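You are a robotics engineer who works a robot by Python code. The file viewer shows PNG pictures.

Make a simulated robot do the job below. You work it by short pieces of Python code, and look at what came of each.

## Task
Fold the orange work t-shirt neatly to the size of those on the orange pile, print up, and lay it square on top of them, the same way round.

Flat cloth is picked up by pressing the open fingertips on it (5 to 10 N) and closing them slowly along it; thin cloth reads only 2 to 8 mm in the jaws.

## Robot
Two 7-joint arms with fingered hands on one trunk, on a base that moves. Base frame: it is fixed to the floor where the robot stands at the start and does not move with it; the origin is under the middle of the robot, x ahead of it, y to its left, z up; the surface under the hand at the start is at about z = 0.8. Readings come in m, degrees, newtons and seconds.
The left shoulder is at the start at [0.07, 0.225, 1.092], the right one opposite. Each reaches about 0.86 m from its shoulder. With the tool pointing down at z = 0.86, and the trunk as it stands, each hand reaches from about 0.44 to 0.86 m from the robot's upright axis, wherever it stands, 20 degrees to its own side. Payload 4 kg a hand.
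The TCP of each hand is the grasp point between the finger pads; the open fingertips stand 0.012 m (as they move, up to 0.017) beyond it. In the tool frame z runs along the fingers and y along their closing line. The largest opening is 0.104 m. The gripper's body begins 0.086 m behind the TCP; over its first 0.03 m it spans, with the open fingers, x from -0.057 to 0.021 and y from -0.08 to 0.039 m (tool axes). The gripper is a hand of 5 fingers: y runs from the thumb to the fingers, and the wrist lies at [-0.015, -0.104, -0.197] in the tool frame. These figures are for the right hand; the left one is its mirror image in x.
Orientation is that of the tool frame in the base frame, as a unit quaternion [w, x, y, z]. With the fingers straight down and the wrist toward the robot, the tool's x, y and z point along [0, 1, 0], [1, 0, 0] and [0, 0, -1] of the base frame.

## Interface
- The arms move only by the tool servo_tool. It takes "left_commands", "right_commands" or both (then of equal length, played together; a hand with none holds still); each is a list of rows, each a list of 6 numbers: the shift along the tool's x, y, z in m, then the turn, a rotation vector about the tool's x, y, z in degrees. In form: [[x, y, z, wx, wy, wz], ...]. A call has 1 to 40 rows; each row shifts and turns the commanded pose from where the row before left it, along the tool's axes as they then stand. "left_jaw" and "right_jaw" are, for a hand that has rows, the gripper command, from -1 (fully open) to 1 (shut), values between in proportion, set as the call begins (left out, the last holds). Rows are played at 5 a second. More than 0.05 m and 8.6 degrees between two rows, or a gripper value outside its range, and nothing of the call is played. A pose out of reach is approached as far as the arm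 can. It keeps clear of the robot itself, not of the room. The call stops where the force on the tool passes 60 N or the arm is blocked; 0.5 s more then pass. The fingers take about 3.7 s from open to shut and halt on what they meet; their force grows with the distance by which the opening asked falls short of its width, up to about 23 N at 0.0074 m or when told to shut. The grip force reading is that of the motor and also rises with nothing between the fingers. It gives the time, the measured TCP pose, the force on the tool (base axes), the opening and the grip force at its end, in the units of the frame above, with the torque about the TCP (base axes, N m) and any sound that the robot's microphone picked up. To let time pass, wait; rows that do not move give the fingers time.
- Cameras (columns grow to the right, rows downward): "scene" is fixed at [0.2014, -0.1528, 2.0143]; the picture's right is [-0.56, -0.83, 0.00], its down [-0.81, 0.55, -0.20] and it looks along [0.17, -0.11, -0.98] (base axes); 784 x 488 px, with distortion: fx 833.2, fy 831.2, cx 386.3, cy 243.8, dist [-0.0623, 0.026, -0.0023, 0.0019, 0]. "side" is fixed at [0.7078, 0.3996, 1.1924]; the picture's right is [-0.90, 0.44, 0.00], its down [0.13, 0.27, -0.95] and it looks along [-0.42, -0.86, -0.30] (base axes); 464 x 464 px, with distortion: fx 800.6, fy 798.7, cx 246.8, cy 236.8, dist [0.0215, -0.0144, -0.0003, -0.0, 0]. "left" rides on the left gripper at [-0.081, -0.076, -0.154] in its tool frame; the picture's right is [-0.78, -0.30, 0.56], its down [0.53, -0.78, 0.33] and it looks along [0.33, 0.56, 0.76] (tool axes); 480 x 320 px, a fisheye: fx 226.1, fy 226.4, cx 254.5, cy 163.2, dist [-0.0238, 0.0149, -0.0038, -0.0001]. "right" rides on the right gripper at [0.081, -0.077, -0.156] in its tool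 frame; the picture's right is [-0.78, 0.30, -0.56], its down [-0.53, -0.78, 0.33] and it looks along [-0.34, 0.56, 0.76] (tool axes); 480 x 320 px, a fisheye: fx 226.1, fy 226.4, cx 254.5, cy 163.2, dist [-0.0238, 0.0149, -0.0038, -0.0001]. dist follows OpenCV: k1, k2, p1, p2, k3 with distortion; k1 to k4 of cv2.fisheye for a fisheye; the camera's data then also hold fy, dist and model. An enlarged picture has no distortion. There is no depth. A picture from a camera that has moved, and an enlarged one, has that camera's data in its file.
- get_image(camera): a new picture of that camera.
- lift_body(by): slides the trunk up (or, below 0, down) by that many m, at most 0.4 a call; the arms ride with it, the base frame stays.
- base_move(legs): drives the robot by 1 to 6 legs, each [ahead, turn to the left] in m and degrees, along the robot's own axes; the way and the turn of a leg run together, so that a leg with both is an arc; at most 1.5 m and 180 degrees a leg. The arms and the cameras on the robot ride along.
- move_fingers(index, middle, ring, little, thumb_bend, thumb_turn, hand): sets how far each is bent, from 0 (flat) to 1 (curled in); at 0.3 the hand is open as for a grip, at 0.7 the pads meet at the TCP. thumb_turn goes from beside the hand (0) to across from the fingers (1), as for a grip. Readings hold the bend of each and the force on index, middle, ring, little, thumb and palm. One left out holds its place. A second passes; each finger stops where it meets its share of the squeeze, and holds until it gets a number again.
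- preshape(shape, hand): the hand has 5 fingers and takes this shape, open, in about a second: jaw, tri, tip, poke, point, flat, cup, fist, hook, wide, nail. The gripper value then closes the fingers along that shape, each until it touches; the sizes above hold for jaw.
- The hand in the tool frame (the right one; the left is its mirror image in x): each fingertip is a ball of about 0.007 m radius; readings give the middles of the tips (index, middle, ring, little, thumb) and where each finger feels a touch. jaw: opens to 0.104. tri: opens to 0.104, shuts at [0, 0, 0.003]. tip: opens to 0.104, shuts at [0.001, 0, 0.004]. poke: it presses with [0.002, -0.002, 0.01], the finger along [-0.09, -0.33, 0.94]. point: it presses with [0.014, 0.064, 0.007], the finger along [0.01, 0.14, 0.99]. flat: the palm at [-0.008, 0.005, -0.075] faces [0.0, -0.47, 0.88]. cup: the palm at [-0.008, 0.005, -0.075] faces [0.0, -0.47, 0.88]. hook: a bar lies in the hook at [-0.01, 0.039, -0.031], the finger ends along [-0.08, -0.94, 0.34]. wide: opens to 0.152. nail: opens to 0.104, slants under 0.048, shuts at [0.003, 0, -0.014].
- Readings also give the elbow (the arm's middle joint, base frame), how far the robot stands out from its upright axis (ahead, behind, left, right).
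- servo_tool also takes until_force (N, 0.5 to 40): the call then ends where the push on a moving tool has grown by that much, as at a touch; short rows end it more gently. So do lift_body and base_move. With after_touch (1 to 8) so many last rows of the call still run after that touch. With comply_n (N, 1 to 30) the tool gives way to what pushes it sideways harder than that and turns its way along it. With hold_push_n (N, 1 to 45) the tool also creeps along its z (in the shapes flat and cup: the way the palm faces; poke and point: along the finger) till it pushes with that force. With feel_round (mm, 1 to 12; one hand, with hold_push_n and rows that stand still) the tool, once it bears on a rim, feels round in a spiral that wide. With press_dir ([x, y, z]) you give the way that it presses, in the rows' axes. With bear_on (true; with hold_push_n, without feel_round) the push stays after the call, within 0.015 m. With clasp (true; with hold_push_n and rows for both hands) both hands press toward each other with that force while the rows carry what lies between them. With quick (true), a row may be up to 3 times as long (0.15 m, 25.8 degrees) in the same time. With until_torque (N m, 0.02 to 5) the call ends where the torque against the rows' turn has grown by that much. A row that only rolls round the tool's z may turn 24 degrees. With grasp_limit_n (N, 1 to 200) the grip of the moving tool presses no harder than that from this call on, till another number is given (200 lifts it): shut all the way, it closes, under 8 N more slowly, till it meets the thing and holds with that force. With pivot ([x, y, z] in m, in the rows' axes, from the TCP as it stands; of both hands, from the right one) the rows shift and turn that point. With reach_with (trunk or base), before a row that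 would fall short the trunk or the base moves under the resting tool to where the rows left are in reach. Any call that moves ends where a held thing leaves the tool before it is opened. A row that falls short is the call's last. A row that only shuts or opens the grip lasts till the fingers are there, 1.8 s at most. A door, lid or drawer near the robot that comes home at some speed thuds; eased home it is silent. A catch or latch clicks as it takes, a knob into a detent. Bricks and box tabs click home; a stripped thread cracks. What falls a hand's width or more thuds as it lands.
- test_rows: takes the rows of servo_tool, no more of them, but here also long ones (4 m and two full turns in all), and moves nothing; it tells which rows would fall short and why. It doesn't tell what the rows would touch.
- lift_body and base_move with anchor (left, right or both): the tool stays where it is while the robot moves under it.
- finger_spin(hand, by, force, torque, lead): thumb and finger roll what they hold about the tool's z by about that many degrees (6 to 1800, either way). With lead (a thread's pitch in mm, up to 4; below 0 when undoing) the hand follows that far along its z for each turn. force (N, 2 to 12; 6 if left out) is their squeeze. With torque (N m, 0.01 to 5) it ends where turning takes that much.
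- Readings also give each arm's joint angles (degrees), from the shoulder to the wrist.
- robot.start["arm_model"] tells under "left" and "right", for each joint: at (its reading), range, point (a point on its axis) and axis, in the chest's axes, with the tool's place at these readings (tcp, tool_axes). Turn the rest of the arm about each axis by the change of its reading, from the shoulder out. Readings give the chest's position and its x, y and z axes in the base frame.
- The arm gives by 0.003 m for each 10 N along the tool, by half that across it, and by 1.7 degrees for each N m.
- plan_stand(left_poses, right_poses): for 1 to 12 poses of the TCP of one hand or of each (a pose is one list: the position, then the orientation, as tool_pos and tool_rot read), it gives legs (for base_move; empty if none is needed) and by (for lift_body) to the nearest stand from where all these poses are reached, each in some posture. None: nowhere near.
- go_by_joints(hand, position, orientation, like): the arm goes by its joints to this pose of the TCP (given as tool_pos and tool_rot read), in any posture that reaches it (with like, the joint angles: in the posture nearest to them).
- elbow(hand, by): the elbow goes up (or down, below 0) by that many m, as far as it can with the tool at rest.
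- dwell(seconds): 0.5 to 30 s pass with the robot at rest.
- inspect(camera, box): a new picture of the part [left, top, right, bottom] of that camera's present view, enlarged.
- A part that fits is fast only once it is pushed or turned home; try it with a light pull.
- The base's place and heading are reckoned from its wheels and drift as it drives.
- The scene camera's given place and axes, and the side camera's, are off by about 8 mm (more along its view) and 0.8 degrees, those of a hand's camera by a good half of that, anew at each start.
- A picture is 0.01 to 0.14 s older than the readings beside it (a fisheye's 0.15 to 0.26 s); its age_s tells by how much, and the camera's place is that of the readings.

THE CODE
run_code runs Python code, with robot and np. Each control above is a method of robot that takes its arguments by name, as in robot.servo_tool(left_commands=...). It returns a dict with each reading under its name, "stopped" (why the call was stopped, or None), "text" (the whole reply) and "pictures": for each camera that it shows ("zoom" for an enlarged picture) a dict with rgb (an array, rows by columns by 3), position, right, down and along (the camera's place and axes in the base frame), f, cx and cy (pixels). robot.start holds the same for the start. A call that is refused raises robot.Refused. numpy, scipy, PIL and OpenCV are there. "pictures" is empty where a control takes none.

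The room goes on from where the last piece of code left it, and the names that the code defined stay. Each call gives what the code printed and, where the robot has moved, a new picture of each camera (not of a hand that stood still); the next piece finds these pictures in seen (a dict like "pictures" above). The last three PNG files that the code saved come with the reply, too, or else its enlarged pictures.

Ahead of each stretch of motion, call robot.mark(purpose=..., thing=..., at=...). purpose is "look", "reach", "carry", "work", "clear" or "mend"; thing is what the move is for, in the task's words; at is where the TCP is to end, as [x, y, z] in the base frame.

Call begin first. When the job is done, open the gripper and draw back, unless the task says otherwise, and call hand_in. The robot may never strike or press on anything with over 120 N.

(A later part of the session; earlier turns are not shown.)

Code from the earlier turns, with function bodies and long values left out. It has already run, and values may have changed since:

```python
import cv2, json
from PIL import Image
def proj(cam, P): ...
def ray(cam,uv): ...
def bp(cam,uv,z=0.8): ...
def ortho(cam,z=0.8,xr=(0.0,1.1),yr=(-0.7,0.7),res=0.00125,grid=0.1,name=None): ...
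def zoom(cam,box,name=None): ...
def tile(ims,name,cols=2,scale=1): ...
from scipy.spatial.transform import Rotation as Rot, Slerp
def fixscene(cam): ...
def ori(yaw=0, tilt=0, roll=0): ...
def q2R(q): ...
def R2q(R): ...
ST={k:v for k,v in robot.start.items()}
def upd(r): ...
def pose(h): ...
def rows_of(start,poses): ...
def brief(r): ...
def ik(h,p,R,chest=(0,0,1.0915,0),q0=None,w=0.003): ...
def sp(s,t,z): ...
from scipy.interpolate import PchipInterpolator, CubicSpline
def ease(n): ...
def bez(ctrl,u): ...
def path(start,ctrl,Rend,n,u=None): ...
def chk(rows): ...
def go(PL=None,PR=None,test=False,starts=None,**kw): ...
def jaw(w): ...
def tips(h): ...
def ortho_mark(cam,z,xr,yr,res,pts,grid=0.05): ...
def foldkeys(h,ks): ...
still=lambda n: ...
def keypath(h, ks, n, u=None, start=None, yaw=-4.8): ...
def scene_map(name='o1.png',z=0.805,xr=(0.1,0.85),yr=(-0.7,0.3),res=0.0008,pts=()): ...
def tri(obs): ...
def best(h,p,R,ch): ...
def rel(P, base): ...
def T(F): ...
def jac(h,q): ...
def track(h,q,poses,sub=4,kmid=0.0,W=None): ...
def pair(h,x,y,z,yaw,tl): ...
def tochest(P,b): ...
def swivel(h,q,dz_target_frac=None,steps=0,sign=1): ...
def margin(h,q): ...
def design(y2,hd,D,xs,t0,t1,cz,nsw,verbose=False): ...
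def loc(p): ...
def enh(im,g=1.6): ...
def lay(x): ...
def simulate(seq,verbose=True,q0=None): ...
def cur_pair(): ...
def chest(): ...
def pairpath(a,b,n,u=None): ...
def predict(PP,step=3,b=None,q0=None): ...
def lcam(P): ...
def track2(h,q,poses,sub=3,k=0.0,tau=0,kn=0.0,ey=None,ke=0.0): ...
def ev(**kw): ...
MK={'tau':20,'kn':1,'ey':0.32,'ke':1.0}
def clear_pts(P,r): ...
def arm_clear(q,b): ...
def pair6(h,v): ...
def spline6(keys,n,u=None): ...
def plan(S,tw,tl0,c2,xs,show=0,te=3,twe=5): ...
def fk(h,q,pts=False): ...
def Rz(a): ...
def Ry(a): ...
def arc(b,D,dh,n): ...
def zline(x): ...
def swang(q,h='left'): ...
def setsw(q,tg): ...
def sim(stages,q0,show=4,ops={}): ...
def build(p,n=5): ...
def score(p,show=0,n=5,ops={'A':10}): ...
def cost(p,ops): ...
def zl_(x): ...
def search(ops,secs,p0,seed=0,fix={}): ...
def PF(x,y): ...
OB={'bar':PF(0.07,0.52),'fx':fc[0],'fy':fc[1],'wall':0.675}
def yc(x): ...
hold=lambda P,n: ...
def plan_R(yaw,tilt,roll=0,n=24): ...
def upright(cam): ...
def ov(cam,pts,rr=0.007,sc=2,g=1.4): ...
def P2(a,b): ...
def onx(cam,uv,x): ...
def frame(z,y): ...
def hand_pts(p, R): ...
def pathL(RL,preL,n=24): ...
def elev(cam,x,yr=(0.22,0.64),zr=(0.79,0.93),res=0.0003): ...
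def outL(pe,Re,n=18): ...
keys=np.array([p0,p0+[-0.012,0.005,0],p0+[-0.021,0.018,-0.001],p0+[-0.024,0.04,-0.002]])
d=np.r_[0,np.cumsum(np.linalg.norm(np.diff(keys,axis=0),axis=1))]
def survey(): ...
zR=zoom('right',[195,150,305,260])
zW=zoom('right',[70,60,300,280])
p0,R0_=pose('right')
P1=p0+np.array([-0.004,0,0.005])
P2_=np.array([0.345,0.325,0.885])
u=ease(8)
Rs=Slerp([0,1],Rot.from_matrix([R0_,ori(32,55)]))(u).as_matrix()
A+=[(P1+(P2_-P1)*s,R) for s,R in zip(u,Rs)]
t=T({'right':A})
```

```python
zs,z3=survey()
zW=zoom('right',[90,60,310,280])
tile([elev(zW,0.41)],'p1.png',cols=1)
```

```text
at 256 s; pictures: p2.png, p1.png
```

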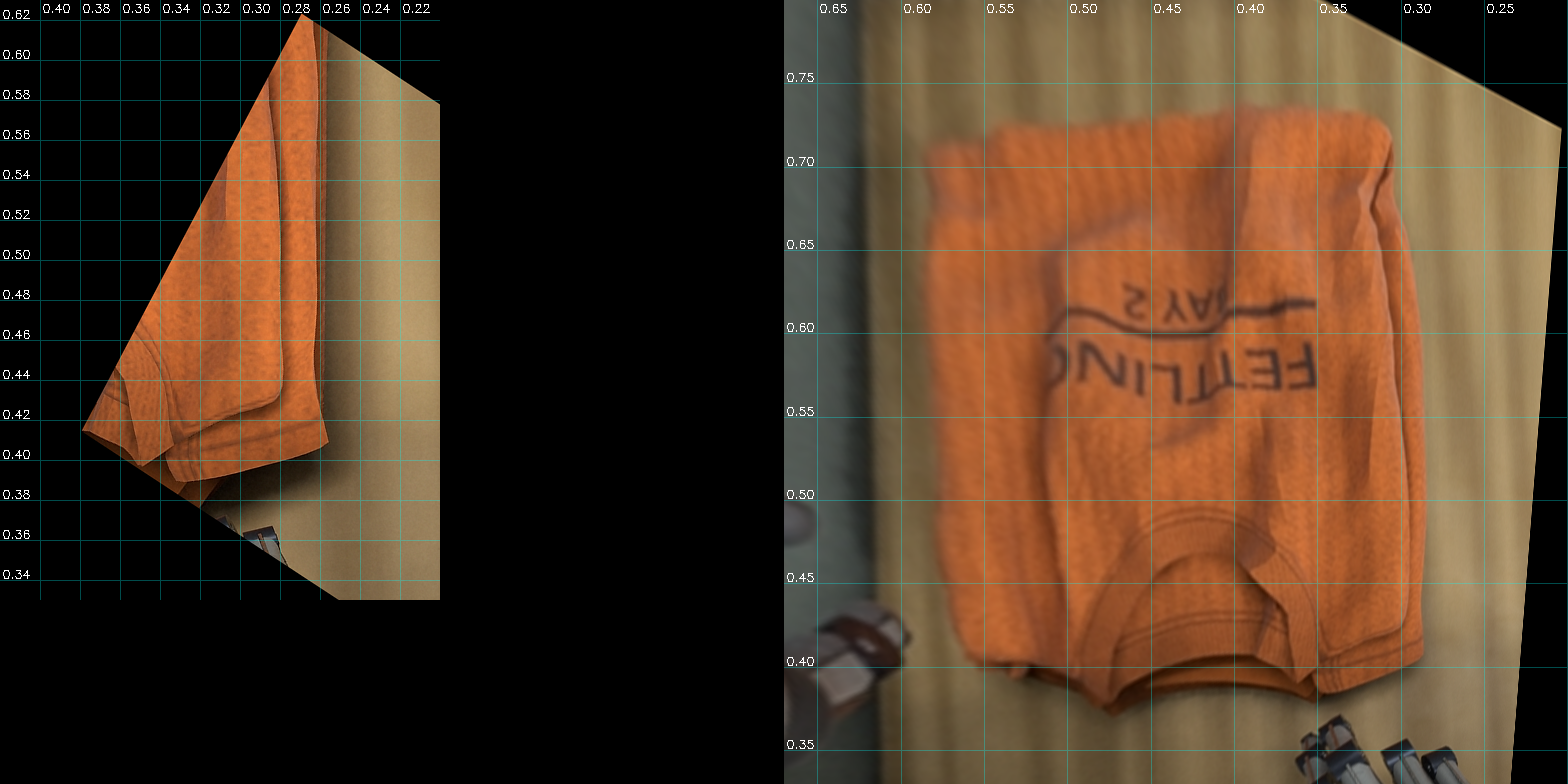

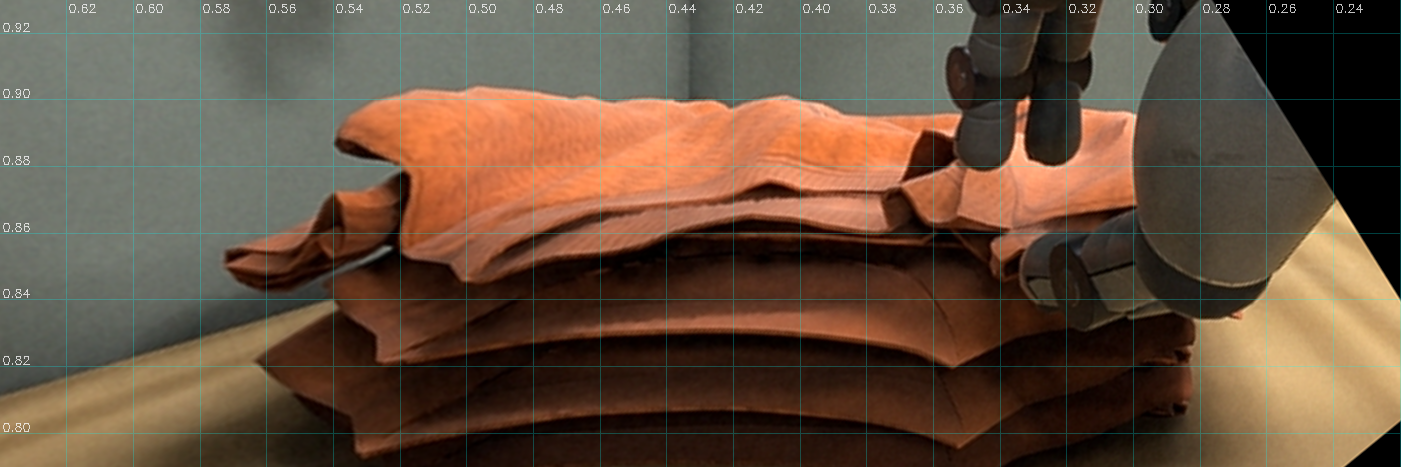

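```python
qL=np.array(ST['left_joint angles']); p0,R0_=pose('left'); b1=chest()
PALM=np.array([0.008,0.005,-0.075])
def patpose(palm,yaw,tilt=25):
    R=ori(yaw,tilt); return np.array(palm)-R@PALM,R
for yaw in (25,30,35,40):
    fd=Rz(yaw)@np.array([1,0,0]); palm=np.array([0.478,0.545,0.0])-0.075*fd
    top=patpose(palm+[0,0,0.925],yaw); low=patpose(palm+[0,0,0.875],yaw)
    A=path((p0,R0_),[top[0]+[0,0,0.06],top[0]],top[1],14)+[(top[0]+(low[0]-top[0])*s,top[1]) for s in (0.33,0.66,1)]
    O=track2('left',qL,[tochest(P,b1) for P in A],**MK)
    cl_=np.array([arm_clear(o[0],b1)[0] for o in O]).min(0)
    print(yaw,cl_,min(margin('left',o[0]) for o in O),O[-1][0].round(),[x.round(3) for x in arm_clear(O[-1][0],b1)[1:]],'cam',(low[0]+low[1]@np.array([-0.081,-0.076,-0.154])).round(3),'tcp',low[0].round(3))
zK=zoom('right',[105,85,185,165])
Image.fromarray(cv2.resize(enh(upright(zK),1.3),None,fx=2,fy=2,interpolation=cv2.INTER_CUBIC)).save('p1.png')
```

```text
25 [0.049 0.078 0.112] (np.float64(17.54537030494589), 6) [ 19.  27. -15.  78.   7. -33.  27.] [array([-0.032,  0.387,  0.947]), array([0.27 , 0.456, 0.94 ])] cam [0.351 0.388 0.912] tcp [0.438 0.518 0.805]
30 [0.063 0.096 0.116] (np.float64(17.508475437248322), 6) [ 19.  25. -15.  79.  -3. -36.  35.] [array([-0.025,  0.375,  0.941]), array([0.279, 0.438, 0.94 ])] cam [0.365 0.377 0.912] tcp [0.441 0.514 0.805]
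35 [0.069 0.112 0.119] (np.float64(17.472717464494096), 6) [ 20.  22. -15.  79. -11. -40.  43.] [array([-0.017,  0.365,  0.938]), array([0.289, 0.421, 0.94 ])] cam [0.38  0.368 0.912] tcp [0.443 0.511 0.805]
40 [0.07  0.12  0.122] (np.float64(17.438111010474415), 6) [ 21.  21. -17.  78. -18. -45.  50.] [array([-0.006,  0.358,  0.937]), array([0.3  , 0.405, 0.94 ])] cam [0.396 0.36  0.912] tcp [0.446 0.508 0.805]
at 256 s; pictures: p1.png
```

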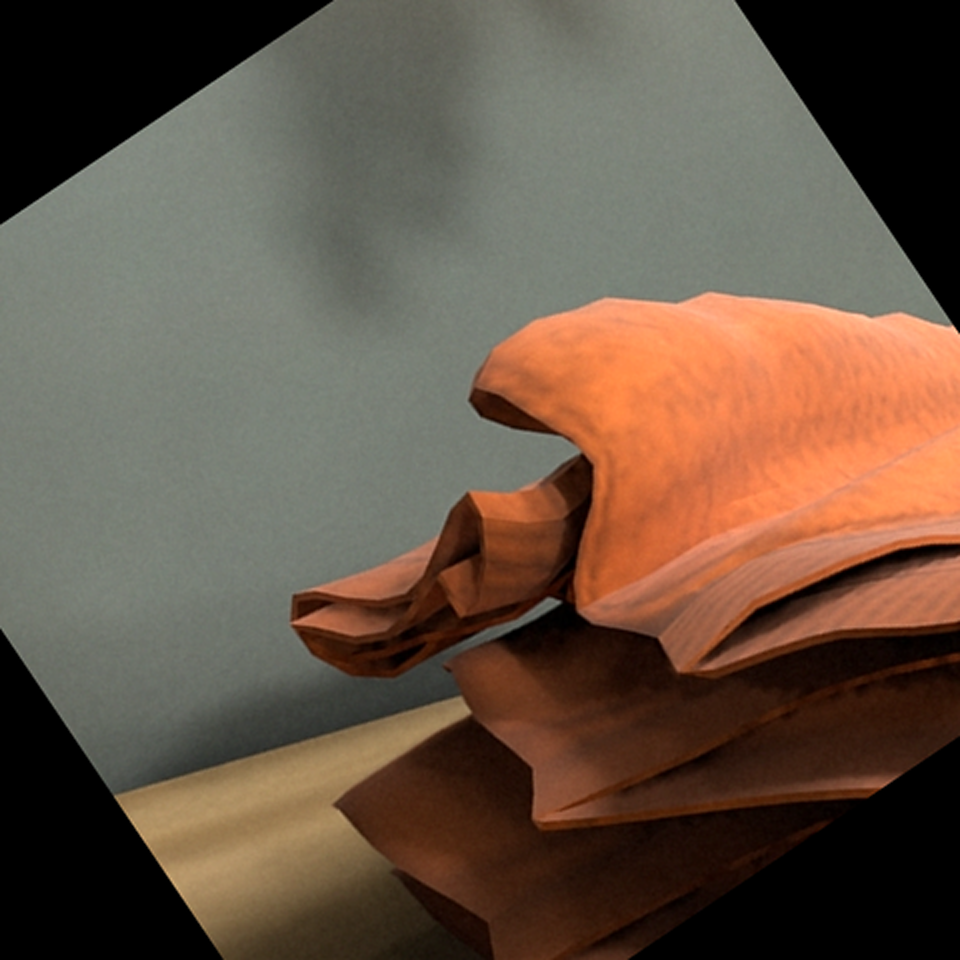

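```python
print(pose('left'), pose('right'))
survey()
from PIL import Image
r=robot.get_image(camera='side'); Image.fromarray(r['pictures']['side']['rgb']).resize((928,928)).save('p1.png')
r=robot.get_image(camera='right'); Image.fromarray(r['pictures']['right']['rgb']).resize((1200,800)).save('p3.png')
print(r['text'][:1500])
```

```text
(array([0.4098, 0.455 , 1.0498]), array([[-0.70231312,  0.68576684,  0.19099772],
       [ 0.7118622 ,  0.67765482,  0.18448889],
       [-0.00291416,  0.26553303, -0.96409736]])) (array([0.3451, 0.3256, 0.885 ]), array([[-0.520568  ,  0.48542977,  0.70240081],
       [ 0.85381806,  0.29411365,  0.42952518],
       [ 0.00191865,  0.82331956, -0.56757486]]))
taken
at 256 s; pictures: p2.png, p1.png, p3.png
```

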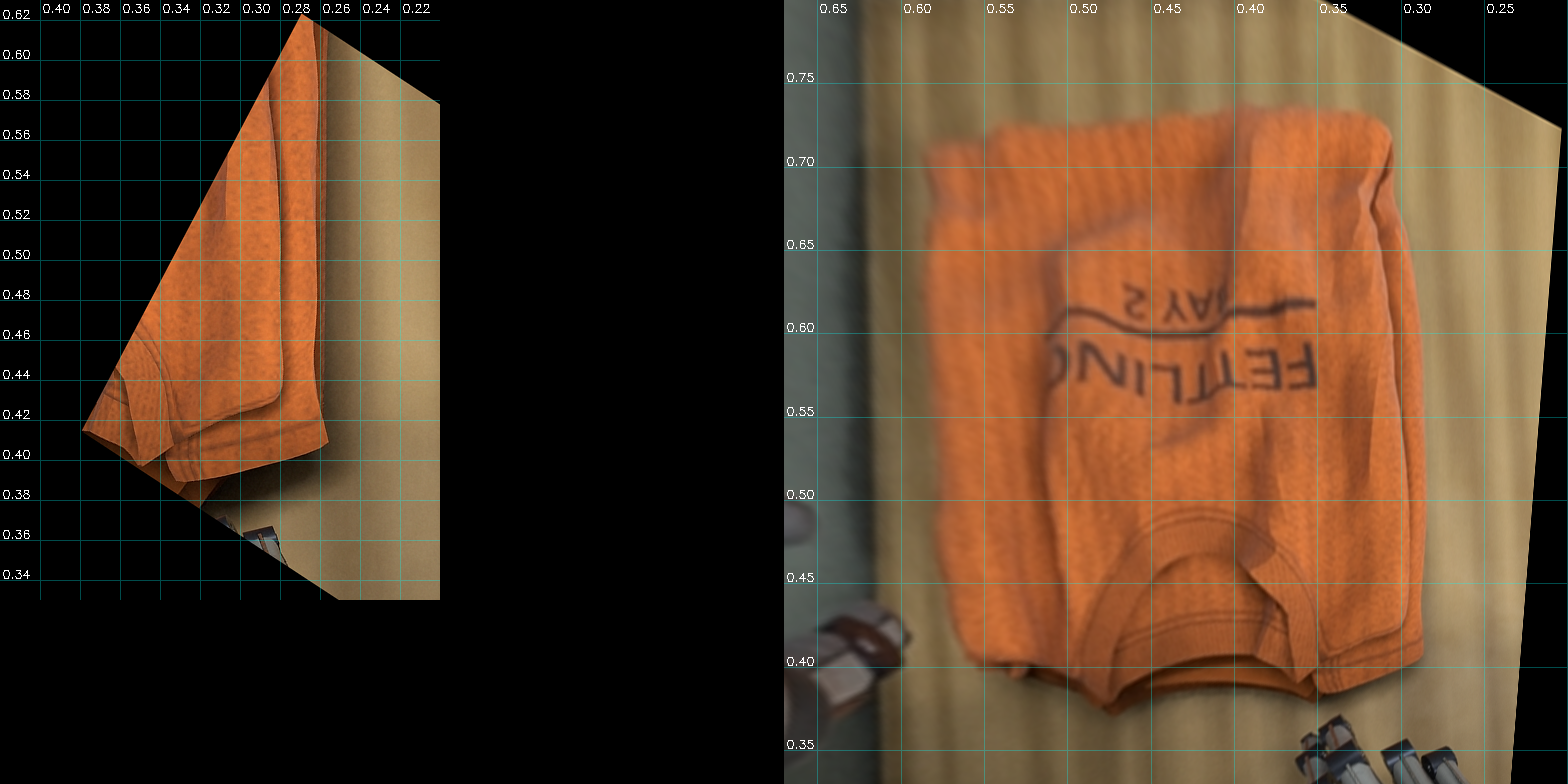

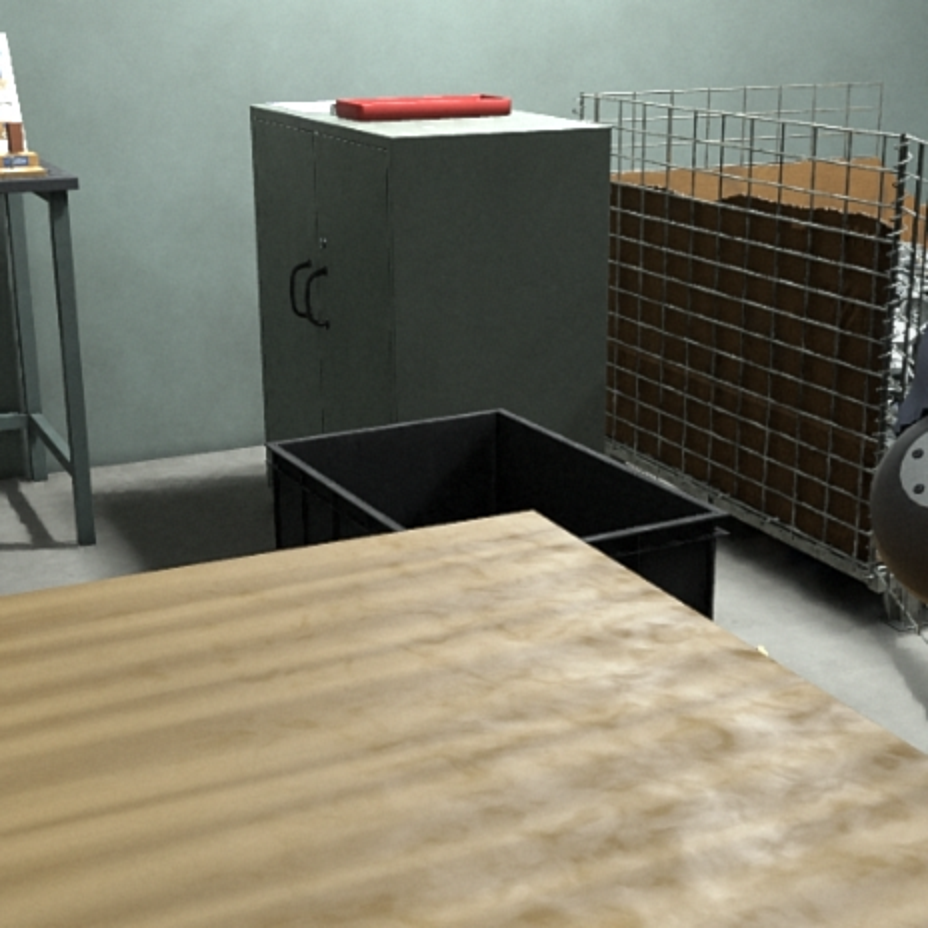

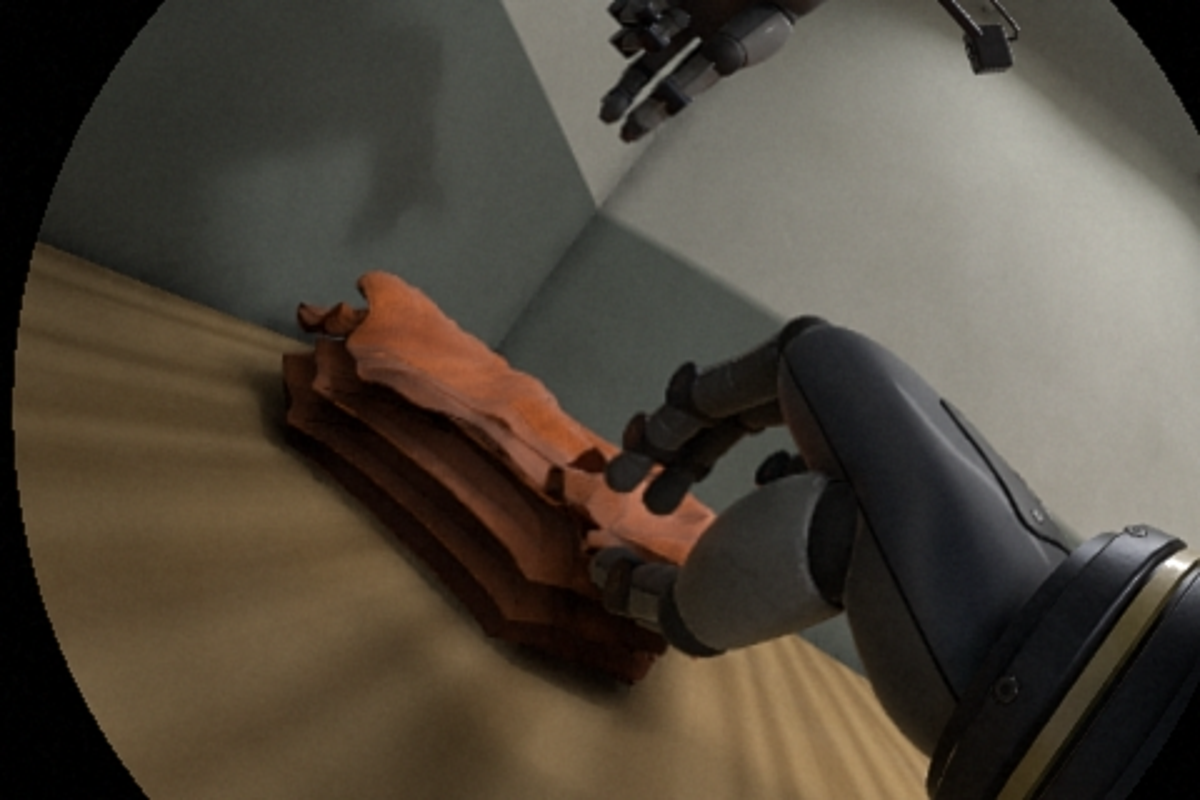

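```python
print(PALM, MK, OB)
print({k:(v if not isinstance(v,dict) else list(v.keys())) for k,v in ST.items() if k not in ('text','pictures')})
zr=zoom('right',[90,90,330,290])
```

```text
[ 0.008  0.005 -0.075] {'tau': 20, 'kn': 1, 'ey': 0.32, 'ke': 1.0} {'bar': array([0.05729617, 0.5250822 ]), 'fx': np.float64(0.17353752384632837), 'fy': np.float64(0.5625247824177351), 'wall': 0.675}
{'stopped': None, 'time_s': 256.1, 'left_tool_pos': [0.4098, 0.455, 1.0498], 'left_tool_rot': [0.053, 0.382, 0.914, 0.123], 'left_ft_force': [0.3, -0.1, -0.1], 'left_moment': [-0.17, 0.14, 0.04], 'left_grip_width': 0.0166, 'left_finger_force': 0.2, 'left_shape': 'tri', 'left_bend': [0.63, 0.64, 0.95, 0.96, 0.64, 1.0], 'left_finger forces': [0.0, 0.0, 0.0, 0.0, 0.0, 0.0], 'left_fingertips': [[-0.01, 0.0167, 0.0038], [0.0071, 0.0146, 0.0039], [0.0246, -0.0067, -0.0565], [0.0357, -0.0079, -0.0621], [-0.0003, -0.0167, 0.0036]], 'left_joint angles': [39.9, 21.8, -15.1, 107.3, -1.2, -98.4, 35.1], 'left_elbow': [0.069, 0.391, 0.996], 'right_tool_pos': [0.3451, 0.3256, 0.885], 'right_tool_rot': [0.227, 0.434, 0.772, 0.406], 'right_ft_force': [2.2, -2.6, 2.0], 'right_moment': [-0.45, 0.17, 0.22], 'right_grip_width': 0.0191, 'right_finger_force': 0.0, 'right_shape': 'tri', 'right_bend': [0.63, 0.63, 0.95, 0.96, 0.62, 1.0], 'right_finger forces': [0.0, 0.0, 0.1, 0.0, 0.0, 0.0], 'right_fingertips': [[0.0086, 0.0159, 0.0044], [-0.009, 0.016, 0.003], [-0.0251, -0.0067, -0.0558], [-0.0366, -0.0085, -0.0621], [0.0003, -0.0171, 0.0031]], 'right_joint angles': [39.2, -5.4, -91.6, 76.2, -55.1, -73.3, 98.7], 'right_elbow': [0.227, -0.102, 0.967], 'trunk travel left (down, up)': [-0.715, 0.225], 'robot x, y, heading': [-0.093, -0.0211, 18.5], 'stands out': [0.67, 0.27, 0.41, 0.31], 'chest position': [-0.0903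, -0.0237, 1.2203], 'chest axes': [[0.9489, 0.3157, -0.0001], [-0.3157, 0.9489, -0.0002], [0.0001, 0.0002, 1.0]], 'arm_model': ['left', 'right'], "left joints allow a turn about the tool's z of": [220.0, -100.0], "right joints allow a turn about the tool's z of": [10.0, -120.0], 'left_mean force': [0.32, -0.15, 0.0], 'right_mean force': [1.92, -2.2, 2.88], 'right hand out of reach, approached as far as the arm can': 'row 15 (row 15: joint 1, 5 at its end (1 is at the shoulder); short by 0.007 m and 0.0 degrees)', 'stops so far': 3, 'stopped in leg 1': "the robot was blocked (the scanner: something stands in an arm's way); the commanded pose is now the measured one", 'left hand out of reach, approached as far as the arm can': 'row 1'}
at 256 s; pictures: 512_zoom.png
```

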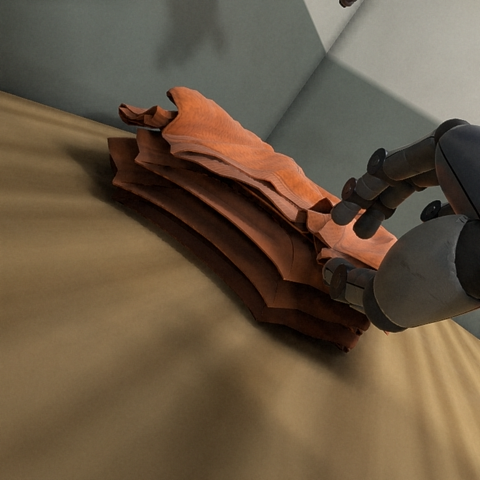

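```python
zr=zoom('right',[100,90,220,210])
e1=elev(zr,0.42,yr=(0.40,0.64),zr=(0.79,0.93),res=0.0002)
Image.fromarray(e1).save('p1.png')
Image.fromarray(cv2.resize(enh(zr['rgb'],1.2),(960,960))).save('p2.png')
for yaw in (30,):
    palm=np.array([0.478,0.545])-0.075*np.array([np.cos(np.radians(yaw)),np.sin(np.radians(yaw))])
    for z in (0.925,0.875):
        p,R=patpose([*palm,z],yaw); print(yaw,z,p.round(3),'palm normal',(R@np.array([0,-0.47,0.88])).round(2))
        for nm,v in dict(thumbside=[0,-0.052,-0.03],thumbside2=[0,-0.052,-0.075],tip=[0,0.113,-0.012],cam=[-0.081,-0.076,-0.154],wrist=[0.015,-0.104,-0.197]).items():
            print('  ',nm,(p+R@np.array(v)).round(3))
```

```text
30 0.925 [0.441 0.514 0.855] palm normal [-0.05 -0.03 -1.  ]
   thumbside [0.389 0.484 0.86 ]
   thumbside2 [0.372 0.475 0.901]
   tip [0.525 0.563 0.914]
   cam [0.365 0.377 0.962]
   wrist [0.279 0.438 0.99 ]
30 0.875 [0.441 0.514 0.805] palm normal [-0.05 -0.03 -1.  ]
   thumbside [0.389 0.484 0.81 ]
   thumbside2 [0.372 0.475 0.851]
   tip [0.525 0.563 0.864]
   cam [0.365 0.377 0.912]
   wrist [0.279 0.438 0.94 ]
at 256 s; pictures: p1.png, p2.png
```

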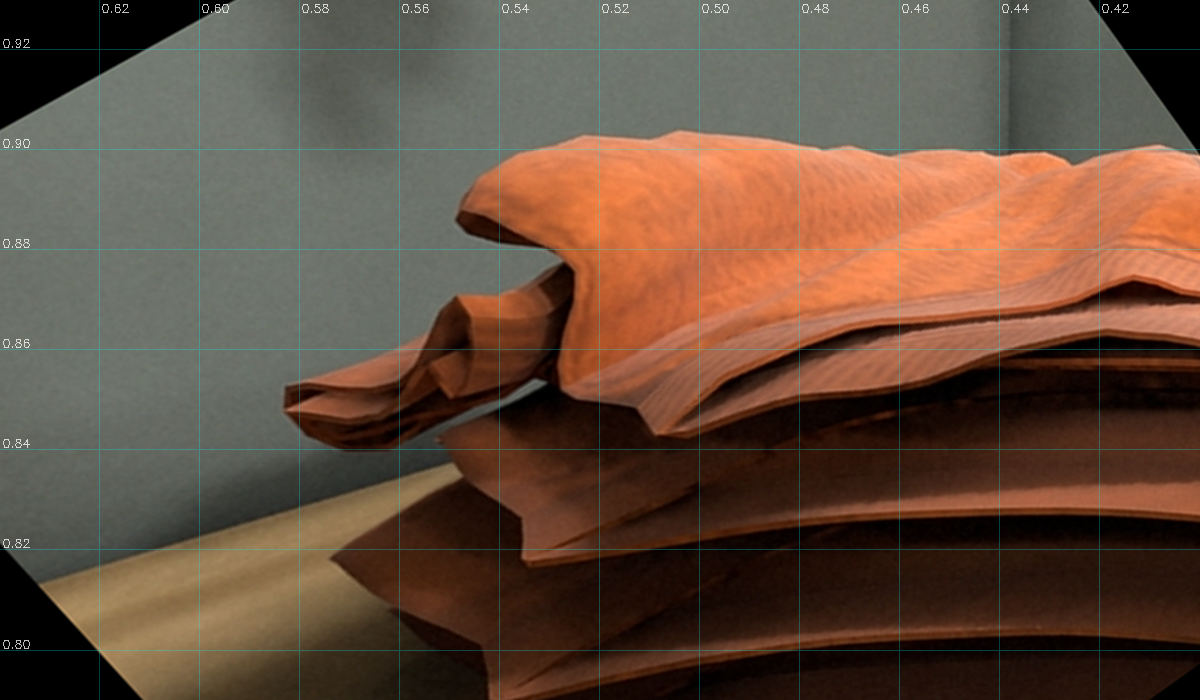

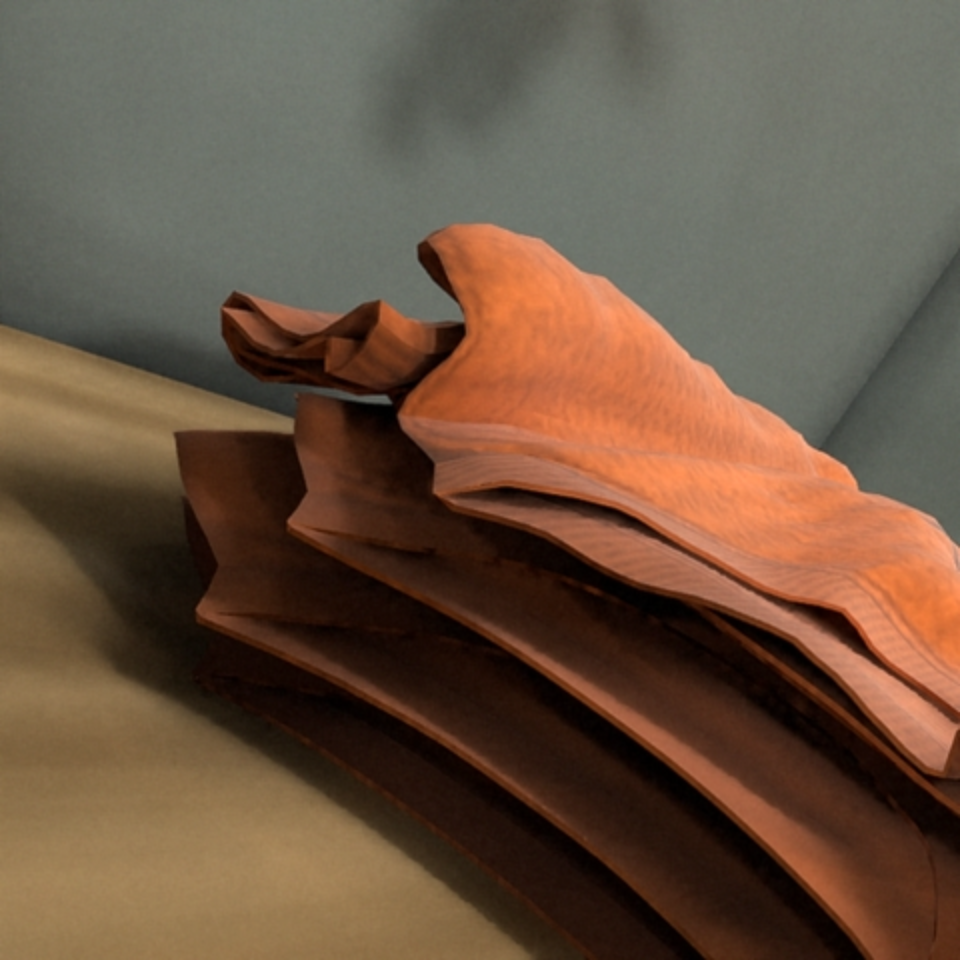

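```python
yaw=30
palm=np.array([0.478,0.545])-0.075*np.array([np.cos(np.radians(yaw)),np.sin(np.radians(yaw))])
ptop,Rp=patpose([*palm,0.93],yaw)
robot.mark(purpose='reach',thing='orange work t-shirt',at=[float(v) for v in ptop.round(3)])
r=upd(robot.preshape(shape='flat',hand='left')); brief(r)
ft=np.array(ST['left_fingertips']); print(ft)
print('tips at top pose\n',(ptop+ft@Rp.T).round(3))
n=12
PL=path(pose('left'),[[0.43,0.49,1.0],ptop+[0,0,0.04],ptop],Rp,n)
PR=path(pose('right'),[[0.325,0.29,0.90],[0.33,0.15,0.93]],ori(42,45),n)
print(T({'left':PL,'right':PR}))
o=track2('left',ST['left_joint angles'],[tochest(P,chest()) for P in PL+[(ptop-[0,0,0.03],Rp),(ptop-[0,0,0.06],Rp)]],**MK)
for q,_e in o[::2]+o[-1:]: print(q.round(0),arm_clear(q,chest())[0])
```

```text
t 257.0 stopped None
left [0.4099, 0.455, 1.0499] yaw,tilt,roll [44.7 15.4 -0.2] F [0.4, -0.1, 0.0] w 0.0961 gf 0.0 [0.0, 0.0, 0.1, 0.0, 0.1, 0.1] q [39.9, 21.8, -15.1, 107.3, -1.2, -98.3, 35.1] elb [0.069, 0.391, 0.996]
right [0.3452, 0.3258, 0.8852] yaw,tilt,roll [31.3 55.5  0.2] F [2.1, -2.6, 2.2] w 0.0191 gf 0.0 [0.1, 0.0, 0.1, 0.0, 0.0, 0.0] q [39.2, -5.4, -91.7, 76.1, -55.1, -73.4, 98.8] elb [0.227, -0.102, 0.967]
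base [-0.093, -0.0211, 18.5] chest [-0.0903, -0.0238, 1.2203]
[[-0.0117  0.0937 -0.0218]
 [ 0.0101  0.1021 -0.0154]
 [ 0.032   0.0891 -0.015 ]
 [ 0.056   0.0691 -0.0292]
 [-0.0452  0.0538 -0.0454]]
tips at top pose
 [[0.512 0.542 0.919]
 [0.51  0.566 0.917]
 [0.489 0.579 0.911]
 [0.456 0.588 0.916]
 [0.489 0.49  0.924]]
every row is in reach
left fingertips at the last pose, as now bent (base frame): [[0.511, 0.542, 0.92], [0.509, 0.567, 0.917], [0.487, 0.579, 0.911], [0.454, 0.587, 0.917], [0.488, 0.489, 0.925]]
right fingertips at the last pose, as now bent (base frame): [[0.335, 0.166, 0.939], [0.347, 0.153, 0.939], [0.315, 0.102, 0.966], [0.318, 0.09, 0.969], [0.323, 0.143, 0.917]]
[ 40.  22. -15. 107.  -1. -97.  35.] [0.07  0.12  0.173]
[ 36.  23. -14. 105.  -0. -91.  35.] [0.067 0.117 0.16 ]
[ 31.  25. -13. 101.   1. -78.  34.] [0.069 0.116 0.141]
[ 26.  26. -13.  95.   2. -63.  34.] [0.069 0.109 0.125]
[ 22.  27. -14.  90.   2. -51.  33.] [0.066 0.1   0.117]
[ 21.  27. -14.  87.   2. -46.  33.] [0.064 0.097 0.116]
[ 20.  26. -14.  83.  -1. -40.  34.] [0.069 0.098 0.116]
[ 19.  24. -14.  78.  -3. -36.  35.] [0.075 0.1   0.116]
at 257 s; pictures: scene, left, side
```

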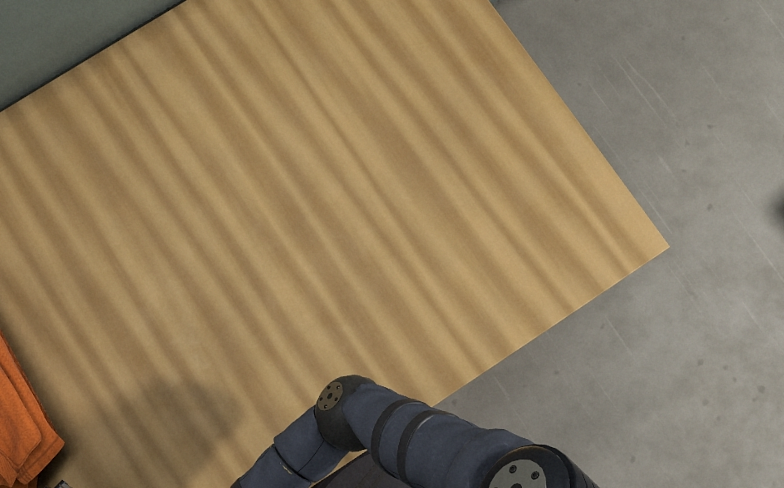

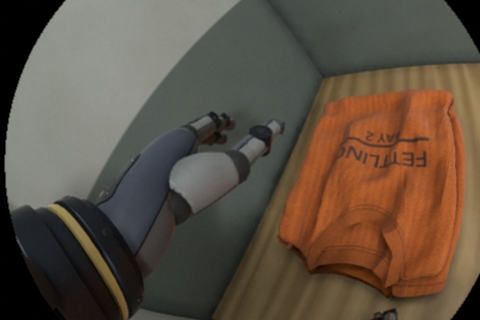

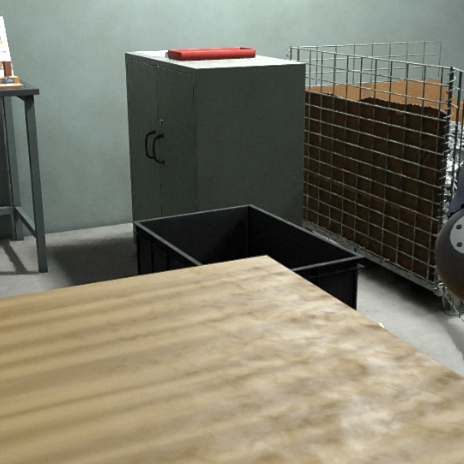

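```python
ptop,Rp=patpose([0.435,0.503,0.93],30,28)
print('tips at top pose\n',(ptop+ft@Rp.T).round(3))
n=12
PL=path(pose('left'),[[0.43,0.485,1.0],ptop+[0,0,0.04],ptop],Rp,n)
PR=path(pose('right'),[[0.32,0.29,0.90],[0.33,0.15,0.93]],ori(42,45),n)
t=T({'left':PL,'right':PR}); print(t)
o=track2('left',ST['left_joint angles'],[tochest(P,chest()) for P in PL+[(ptop-[0,0,0.03],Rp),(ptop-[0,0,0.06],Rp)]],**MK)
cl=np.min([arm_clear(q,chest())[0] for q,_e in o],axis=0); print(cl)
if 'every row' in t and cl.min()>=0.04:
    robot.mark(purpose='reach',thing='orange work t-shirt',at=[float(v) for v in ptop.round(3)])
    go(PL,PR,right_jaw=-1)
    print(tips('left').round(3))
```

```text
tips at top pose
 [[0.534 0.538 0.925]
 [0.532 0.562 0.923]
 [0.512 0.575 0.917]
 [0.479 0.584 0.92 ]
 [0.511 0.485 0.927]]
every row is in reach
left fingertips at the last pose, as now bent (base frame): [[0.533, 0.538, 0.925], [0.532, 0.563, 0.923], [0.51, 0.575, 0.916], [0.477, 0.583, 0.92], [0.51, 0.485, 0.927]]
right fingertips at the last pose, as now bent (base frame): [[0.335, 0.166, 0.939], [0.347, 0.153, 0.939], [0.315, 0.102, 0.966], [0.318, 0.09, 0.969], [0.323, 0.143, 0.917]]
[0.068 0.104 0.119]
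t 260.0 stopped None
left [0.4643, 0.5118, 0.861] yaw,tilt,roll [30.3 27.8  0.2] F [-0.1, -0.1, 0.6] w 0.0961 gf 0.0 [0.0, 0.0, 0.1, 0.0, 0.0, 0.0] q [23.5, 25.3, -16.2, 82.8, -3.3, -41.8, 36.1] elb [-0.007, 0.384, 0.952]
right [0.3309, 0.1493, 0.9303] yaw,tilt,roll [42.1 44.6  0.1] F [2.9, -0.8, 0.4] w 0.0979 gf 0.0 [0.2, 0.0, 0.0, 0.1, 0.0, 0.0] q [42.3, 31.2, -91.0, 124.2, -38.5, -69.4, 85.0] elb [0.282, -0.299, 1.004]
base [-0.093, -0.0211, 18.5] chest [-0.0902, -0.0238, 1.2202]
[[0.534 0.538 0.928]
 [0.532 0.564 0.929]
 [0.512 0.578 0.928]
 [0.48  0.584 0.924]
 [0.509 0.49  0.929]]
at 260 s; pictures: scene, right, left, side
```

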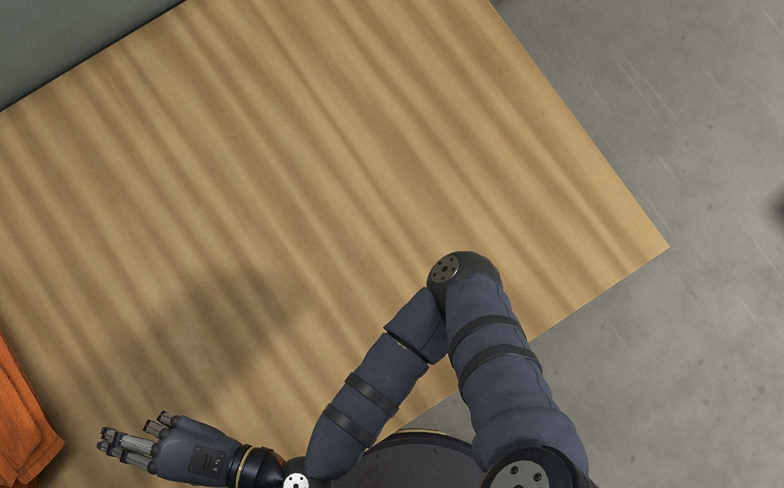

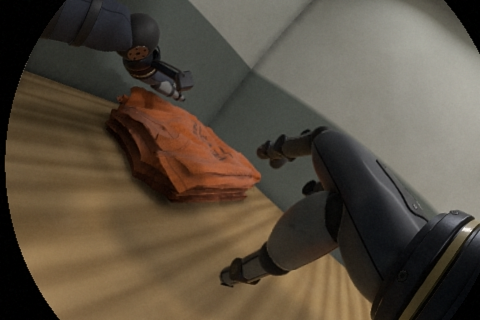

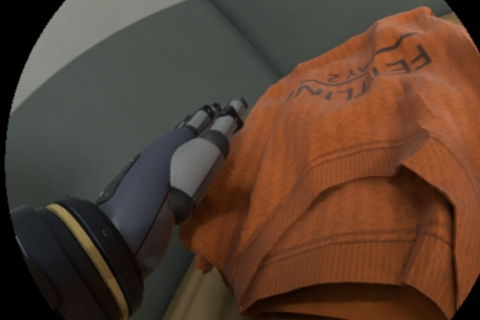

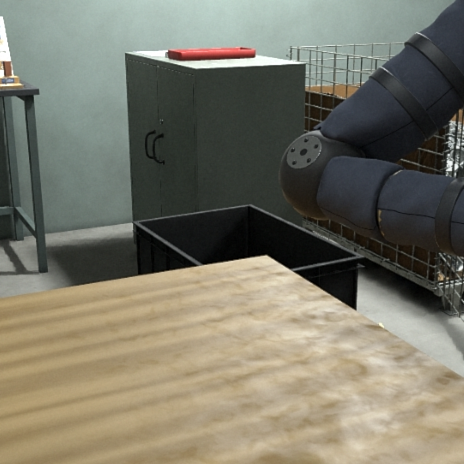

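```python
zb=zoom('right',[90,40,270,220])
zl=zoom('left',[130,40,400,310])
zb2=zoom('right',[100,55,200,155])
tile([cv2.resize(enh(zb['rgb'],1.3),(780,780)),cv2.resize(enh(zb2['rgb'],1.3),(780,780))],'p1.png')
Image.fromarray(cv2.resize(enh(zl['rgb'],1.2),(900,900))).save('p2.png')
print(zb['position'],zl['position'])
```

```text
[0.1545 0.0974 0.987 ] [0.3855 0.3712 0.9617]
at 260 s; pictures: p1.png, p2.png
```

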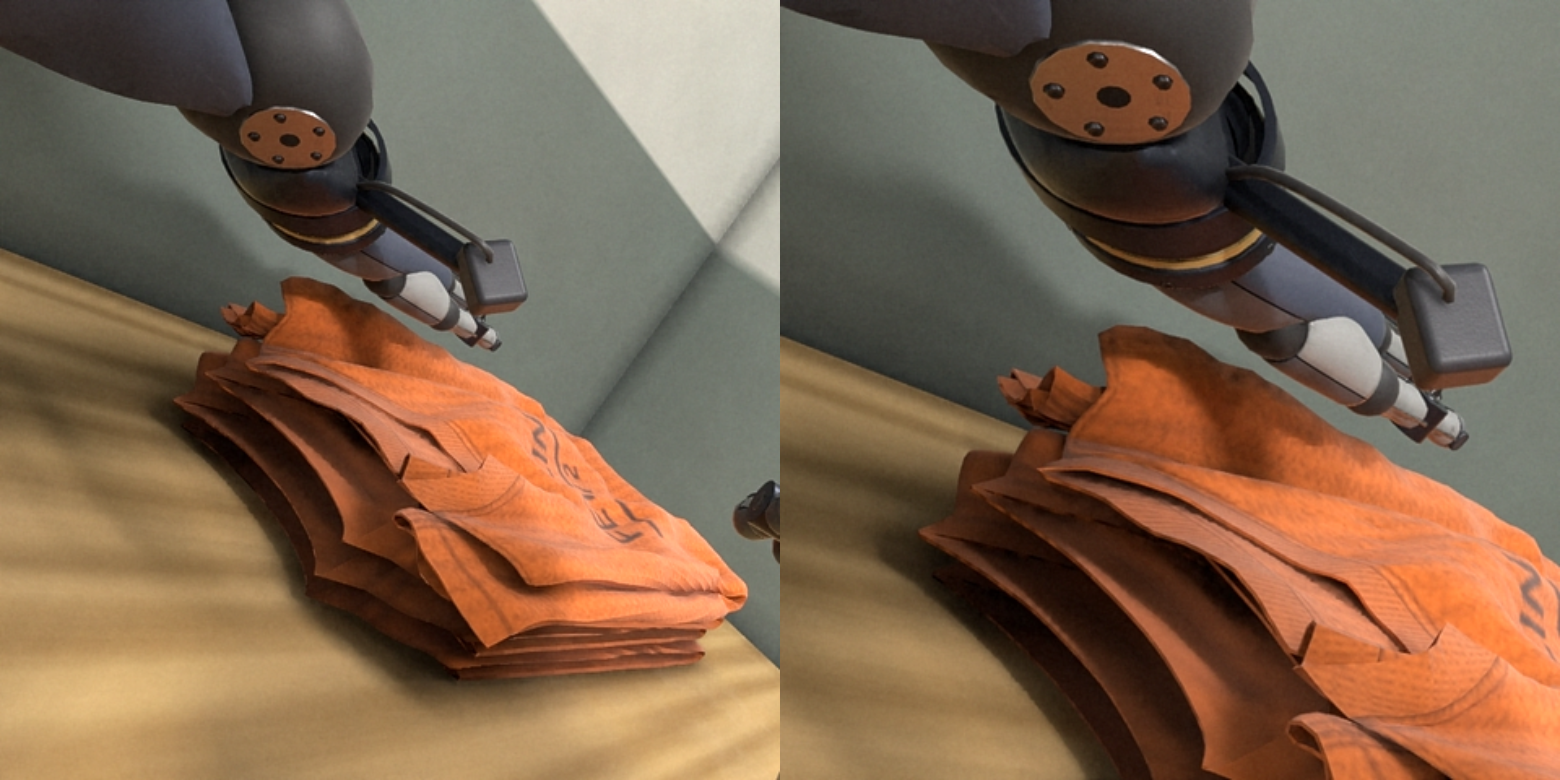

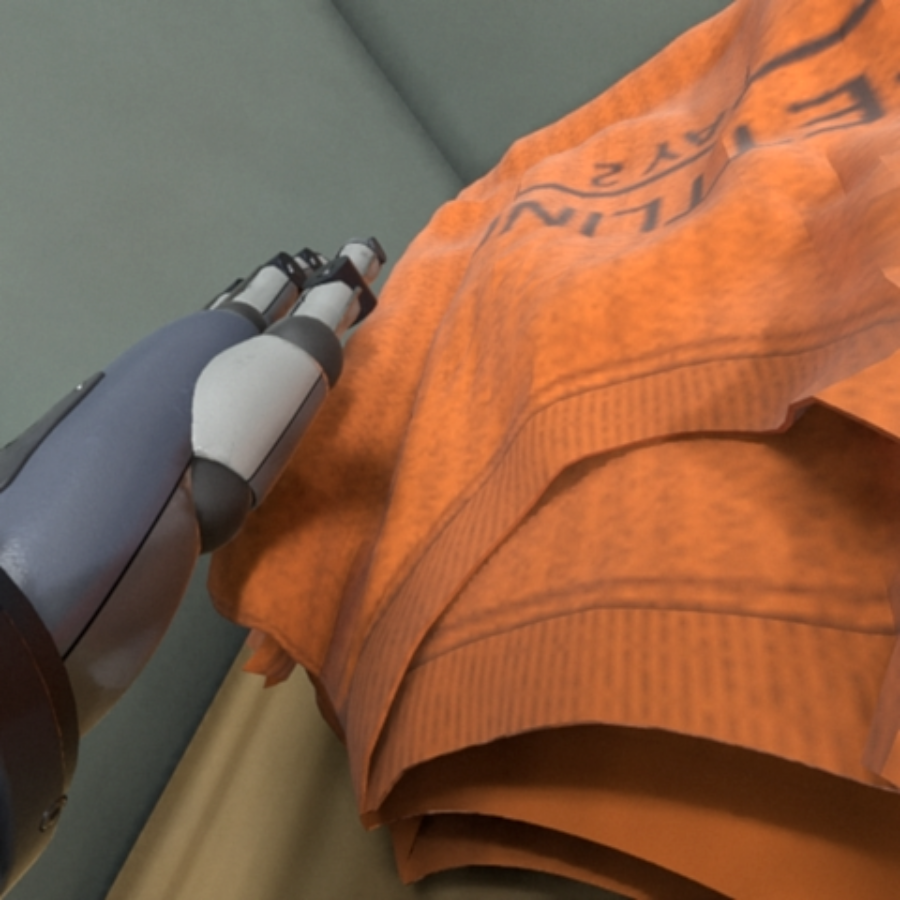

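```python
p0,R0_=pose('left')
PL=[(p0+np.array([0,0.004,-0.06])*u,R0_) for u in np.linspace(0,1,13)[1:]]
t=T({'left':PL}); print(t)
if 'every row' in t:
    robot.mark(purpose='work',thing='orange work t-shirt',at=[float(v) for v in PL[-1][0].round(3)])
    go(PL,None,until_force=7)
    print(tips('left').round(3)); p,R=pose('left'); print('palm',(p+R@PALM).round(3))
```

```text
every row is in reach
left fingertips at the last pose, as now bent (base frame): [[0.533, 0.542, 0.868], [0.531, 0.568, 0.869], [0.512, 0.582, 0.868], [0.479, 0.589, 0.865], [0.508, 0.495, 0.869]]
t 262.9 stopped None
left [0.4635, 0.5156, 0.8022] yaw,tilt,roll [30.3 27.9  0.3] F [0.4, 0.6, 3.8] w 0.0 gf 0.1 [0.1, 0.1, 0.0, 0.0, 0.0, 0.0] q [22.0, 21.9, -15.1, 73.3, -8.8, -31.8, 38.3] elb [-0.006, 0.366, 0.942]
right [0.3308, 0.1492, 0.9304] yaw,tilt,roll [42.2 44.6 -0. ] F [2.7, -1.0, 0.4] w 0.0979 gf 0.0 [0.0, 0.0, 0.0, 0.1, 0.0, 0.1] q [42.3, 31.2, -91.0, 124.2, -38.5, -69.4, 85.0] elb [0.282, -0.299, 1.004]
base [-0.093, -0.0211, 18.5] chest [-0.0904, -0.0241, 1.2202]
[[0.533 0.543 0.869]
 [0.531 0.567 0.87 ]
 [0.511 0.582 0.869]
 [0.478 0.588 0.866]
 [0.508 0.494 0.87 ]]
palm [0.433 0.507 0.871]
at 263 s; pictures: scene, left, side
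```

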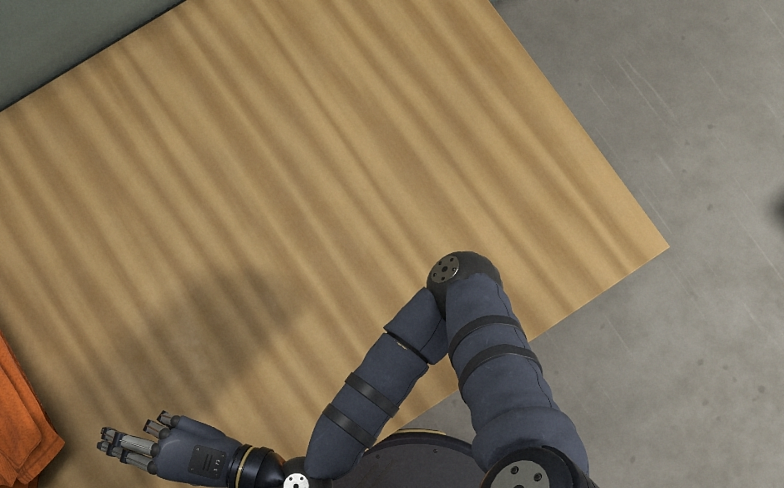

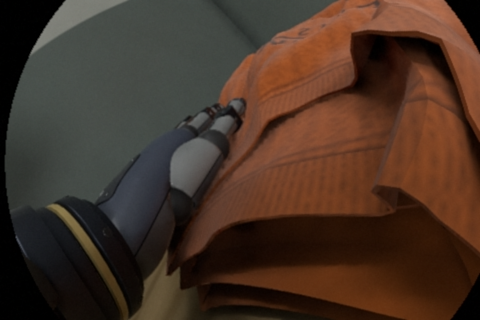

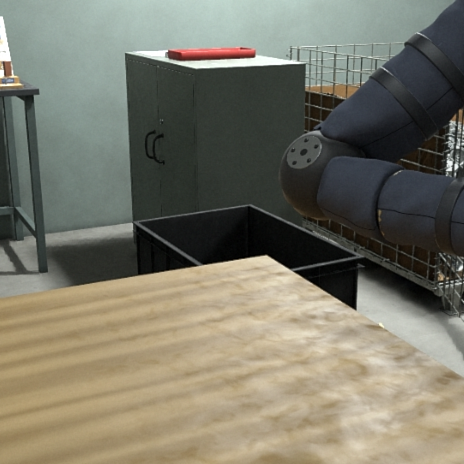

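```python
zp=zoom('right',[90,40,270,220])
zp2=zoom('right',[100,55,200,155])
tile([cv2.resize(enh(zp['rgb'],1.3),(780,780)),cv2.resize(enh(zp2['rgb'],1.3),(780,780))],'p1.png')
```

```text
at 267 s; pictures: p1.png
```

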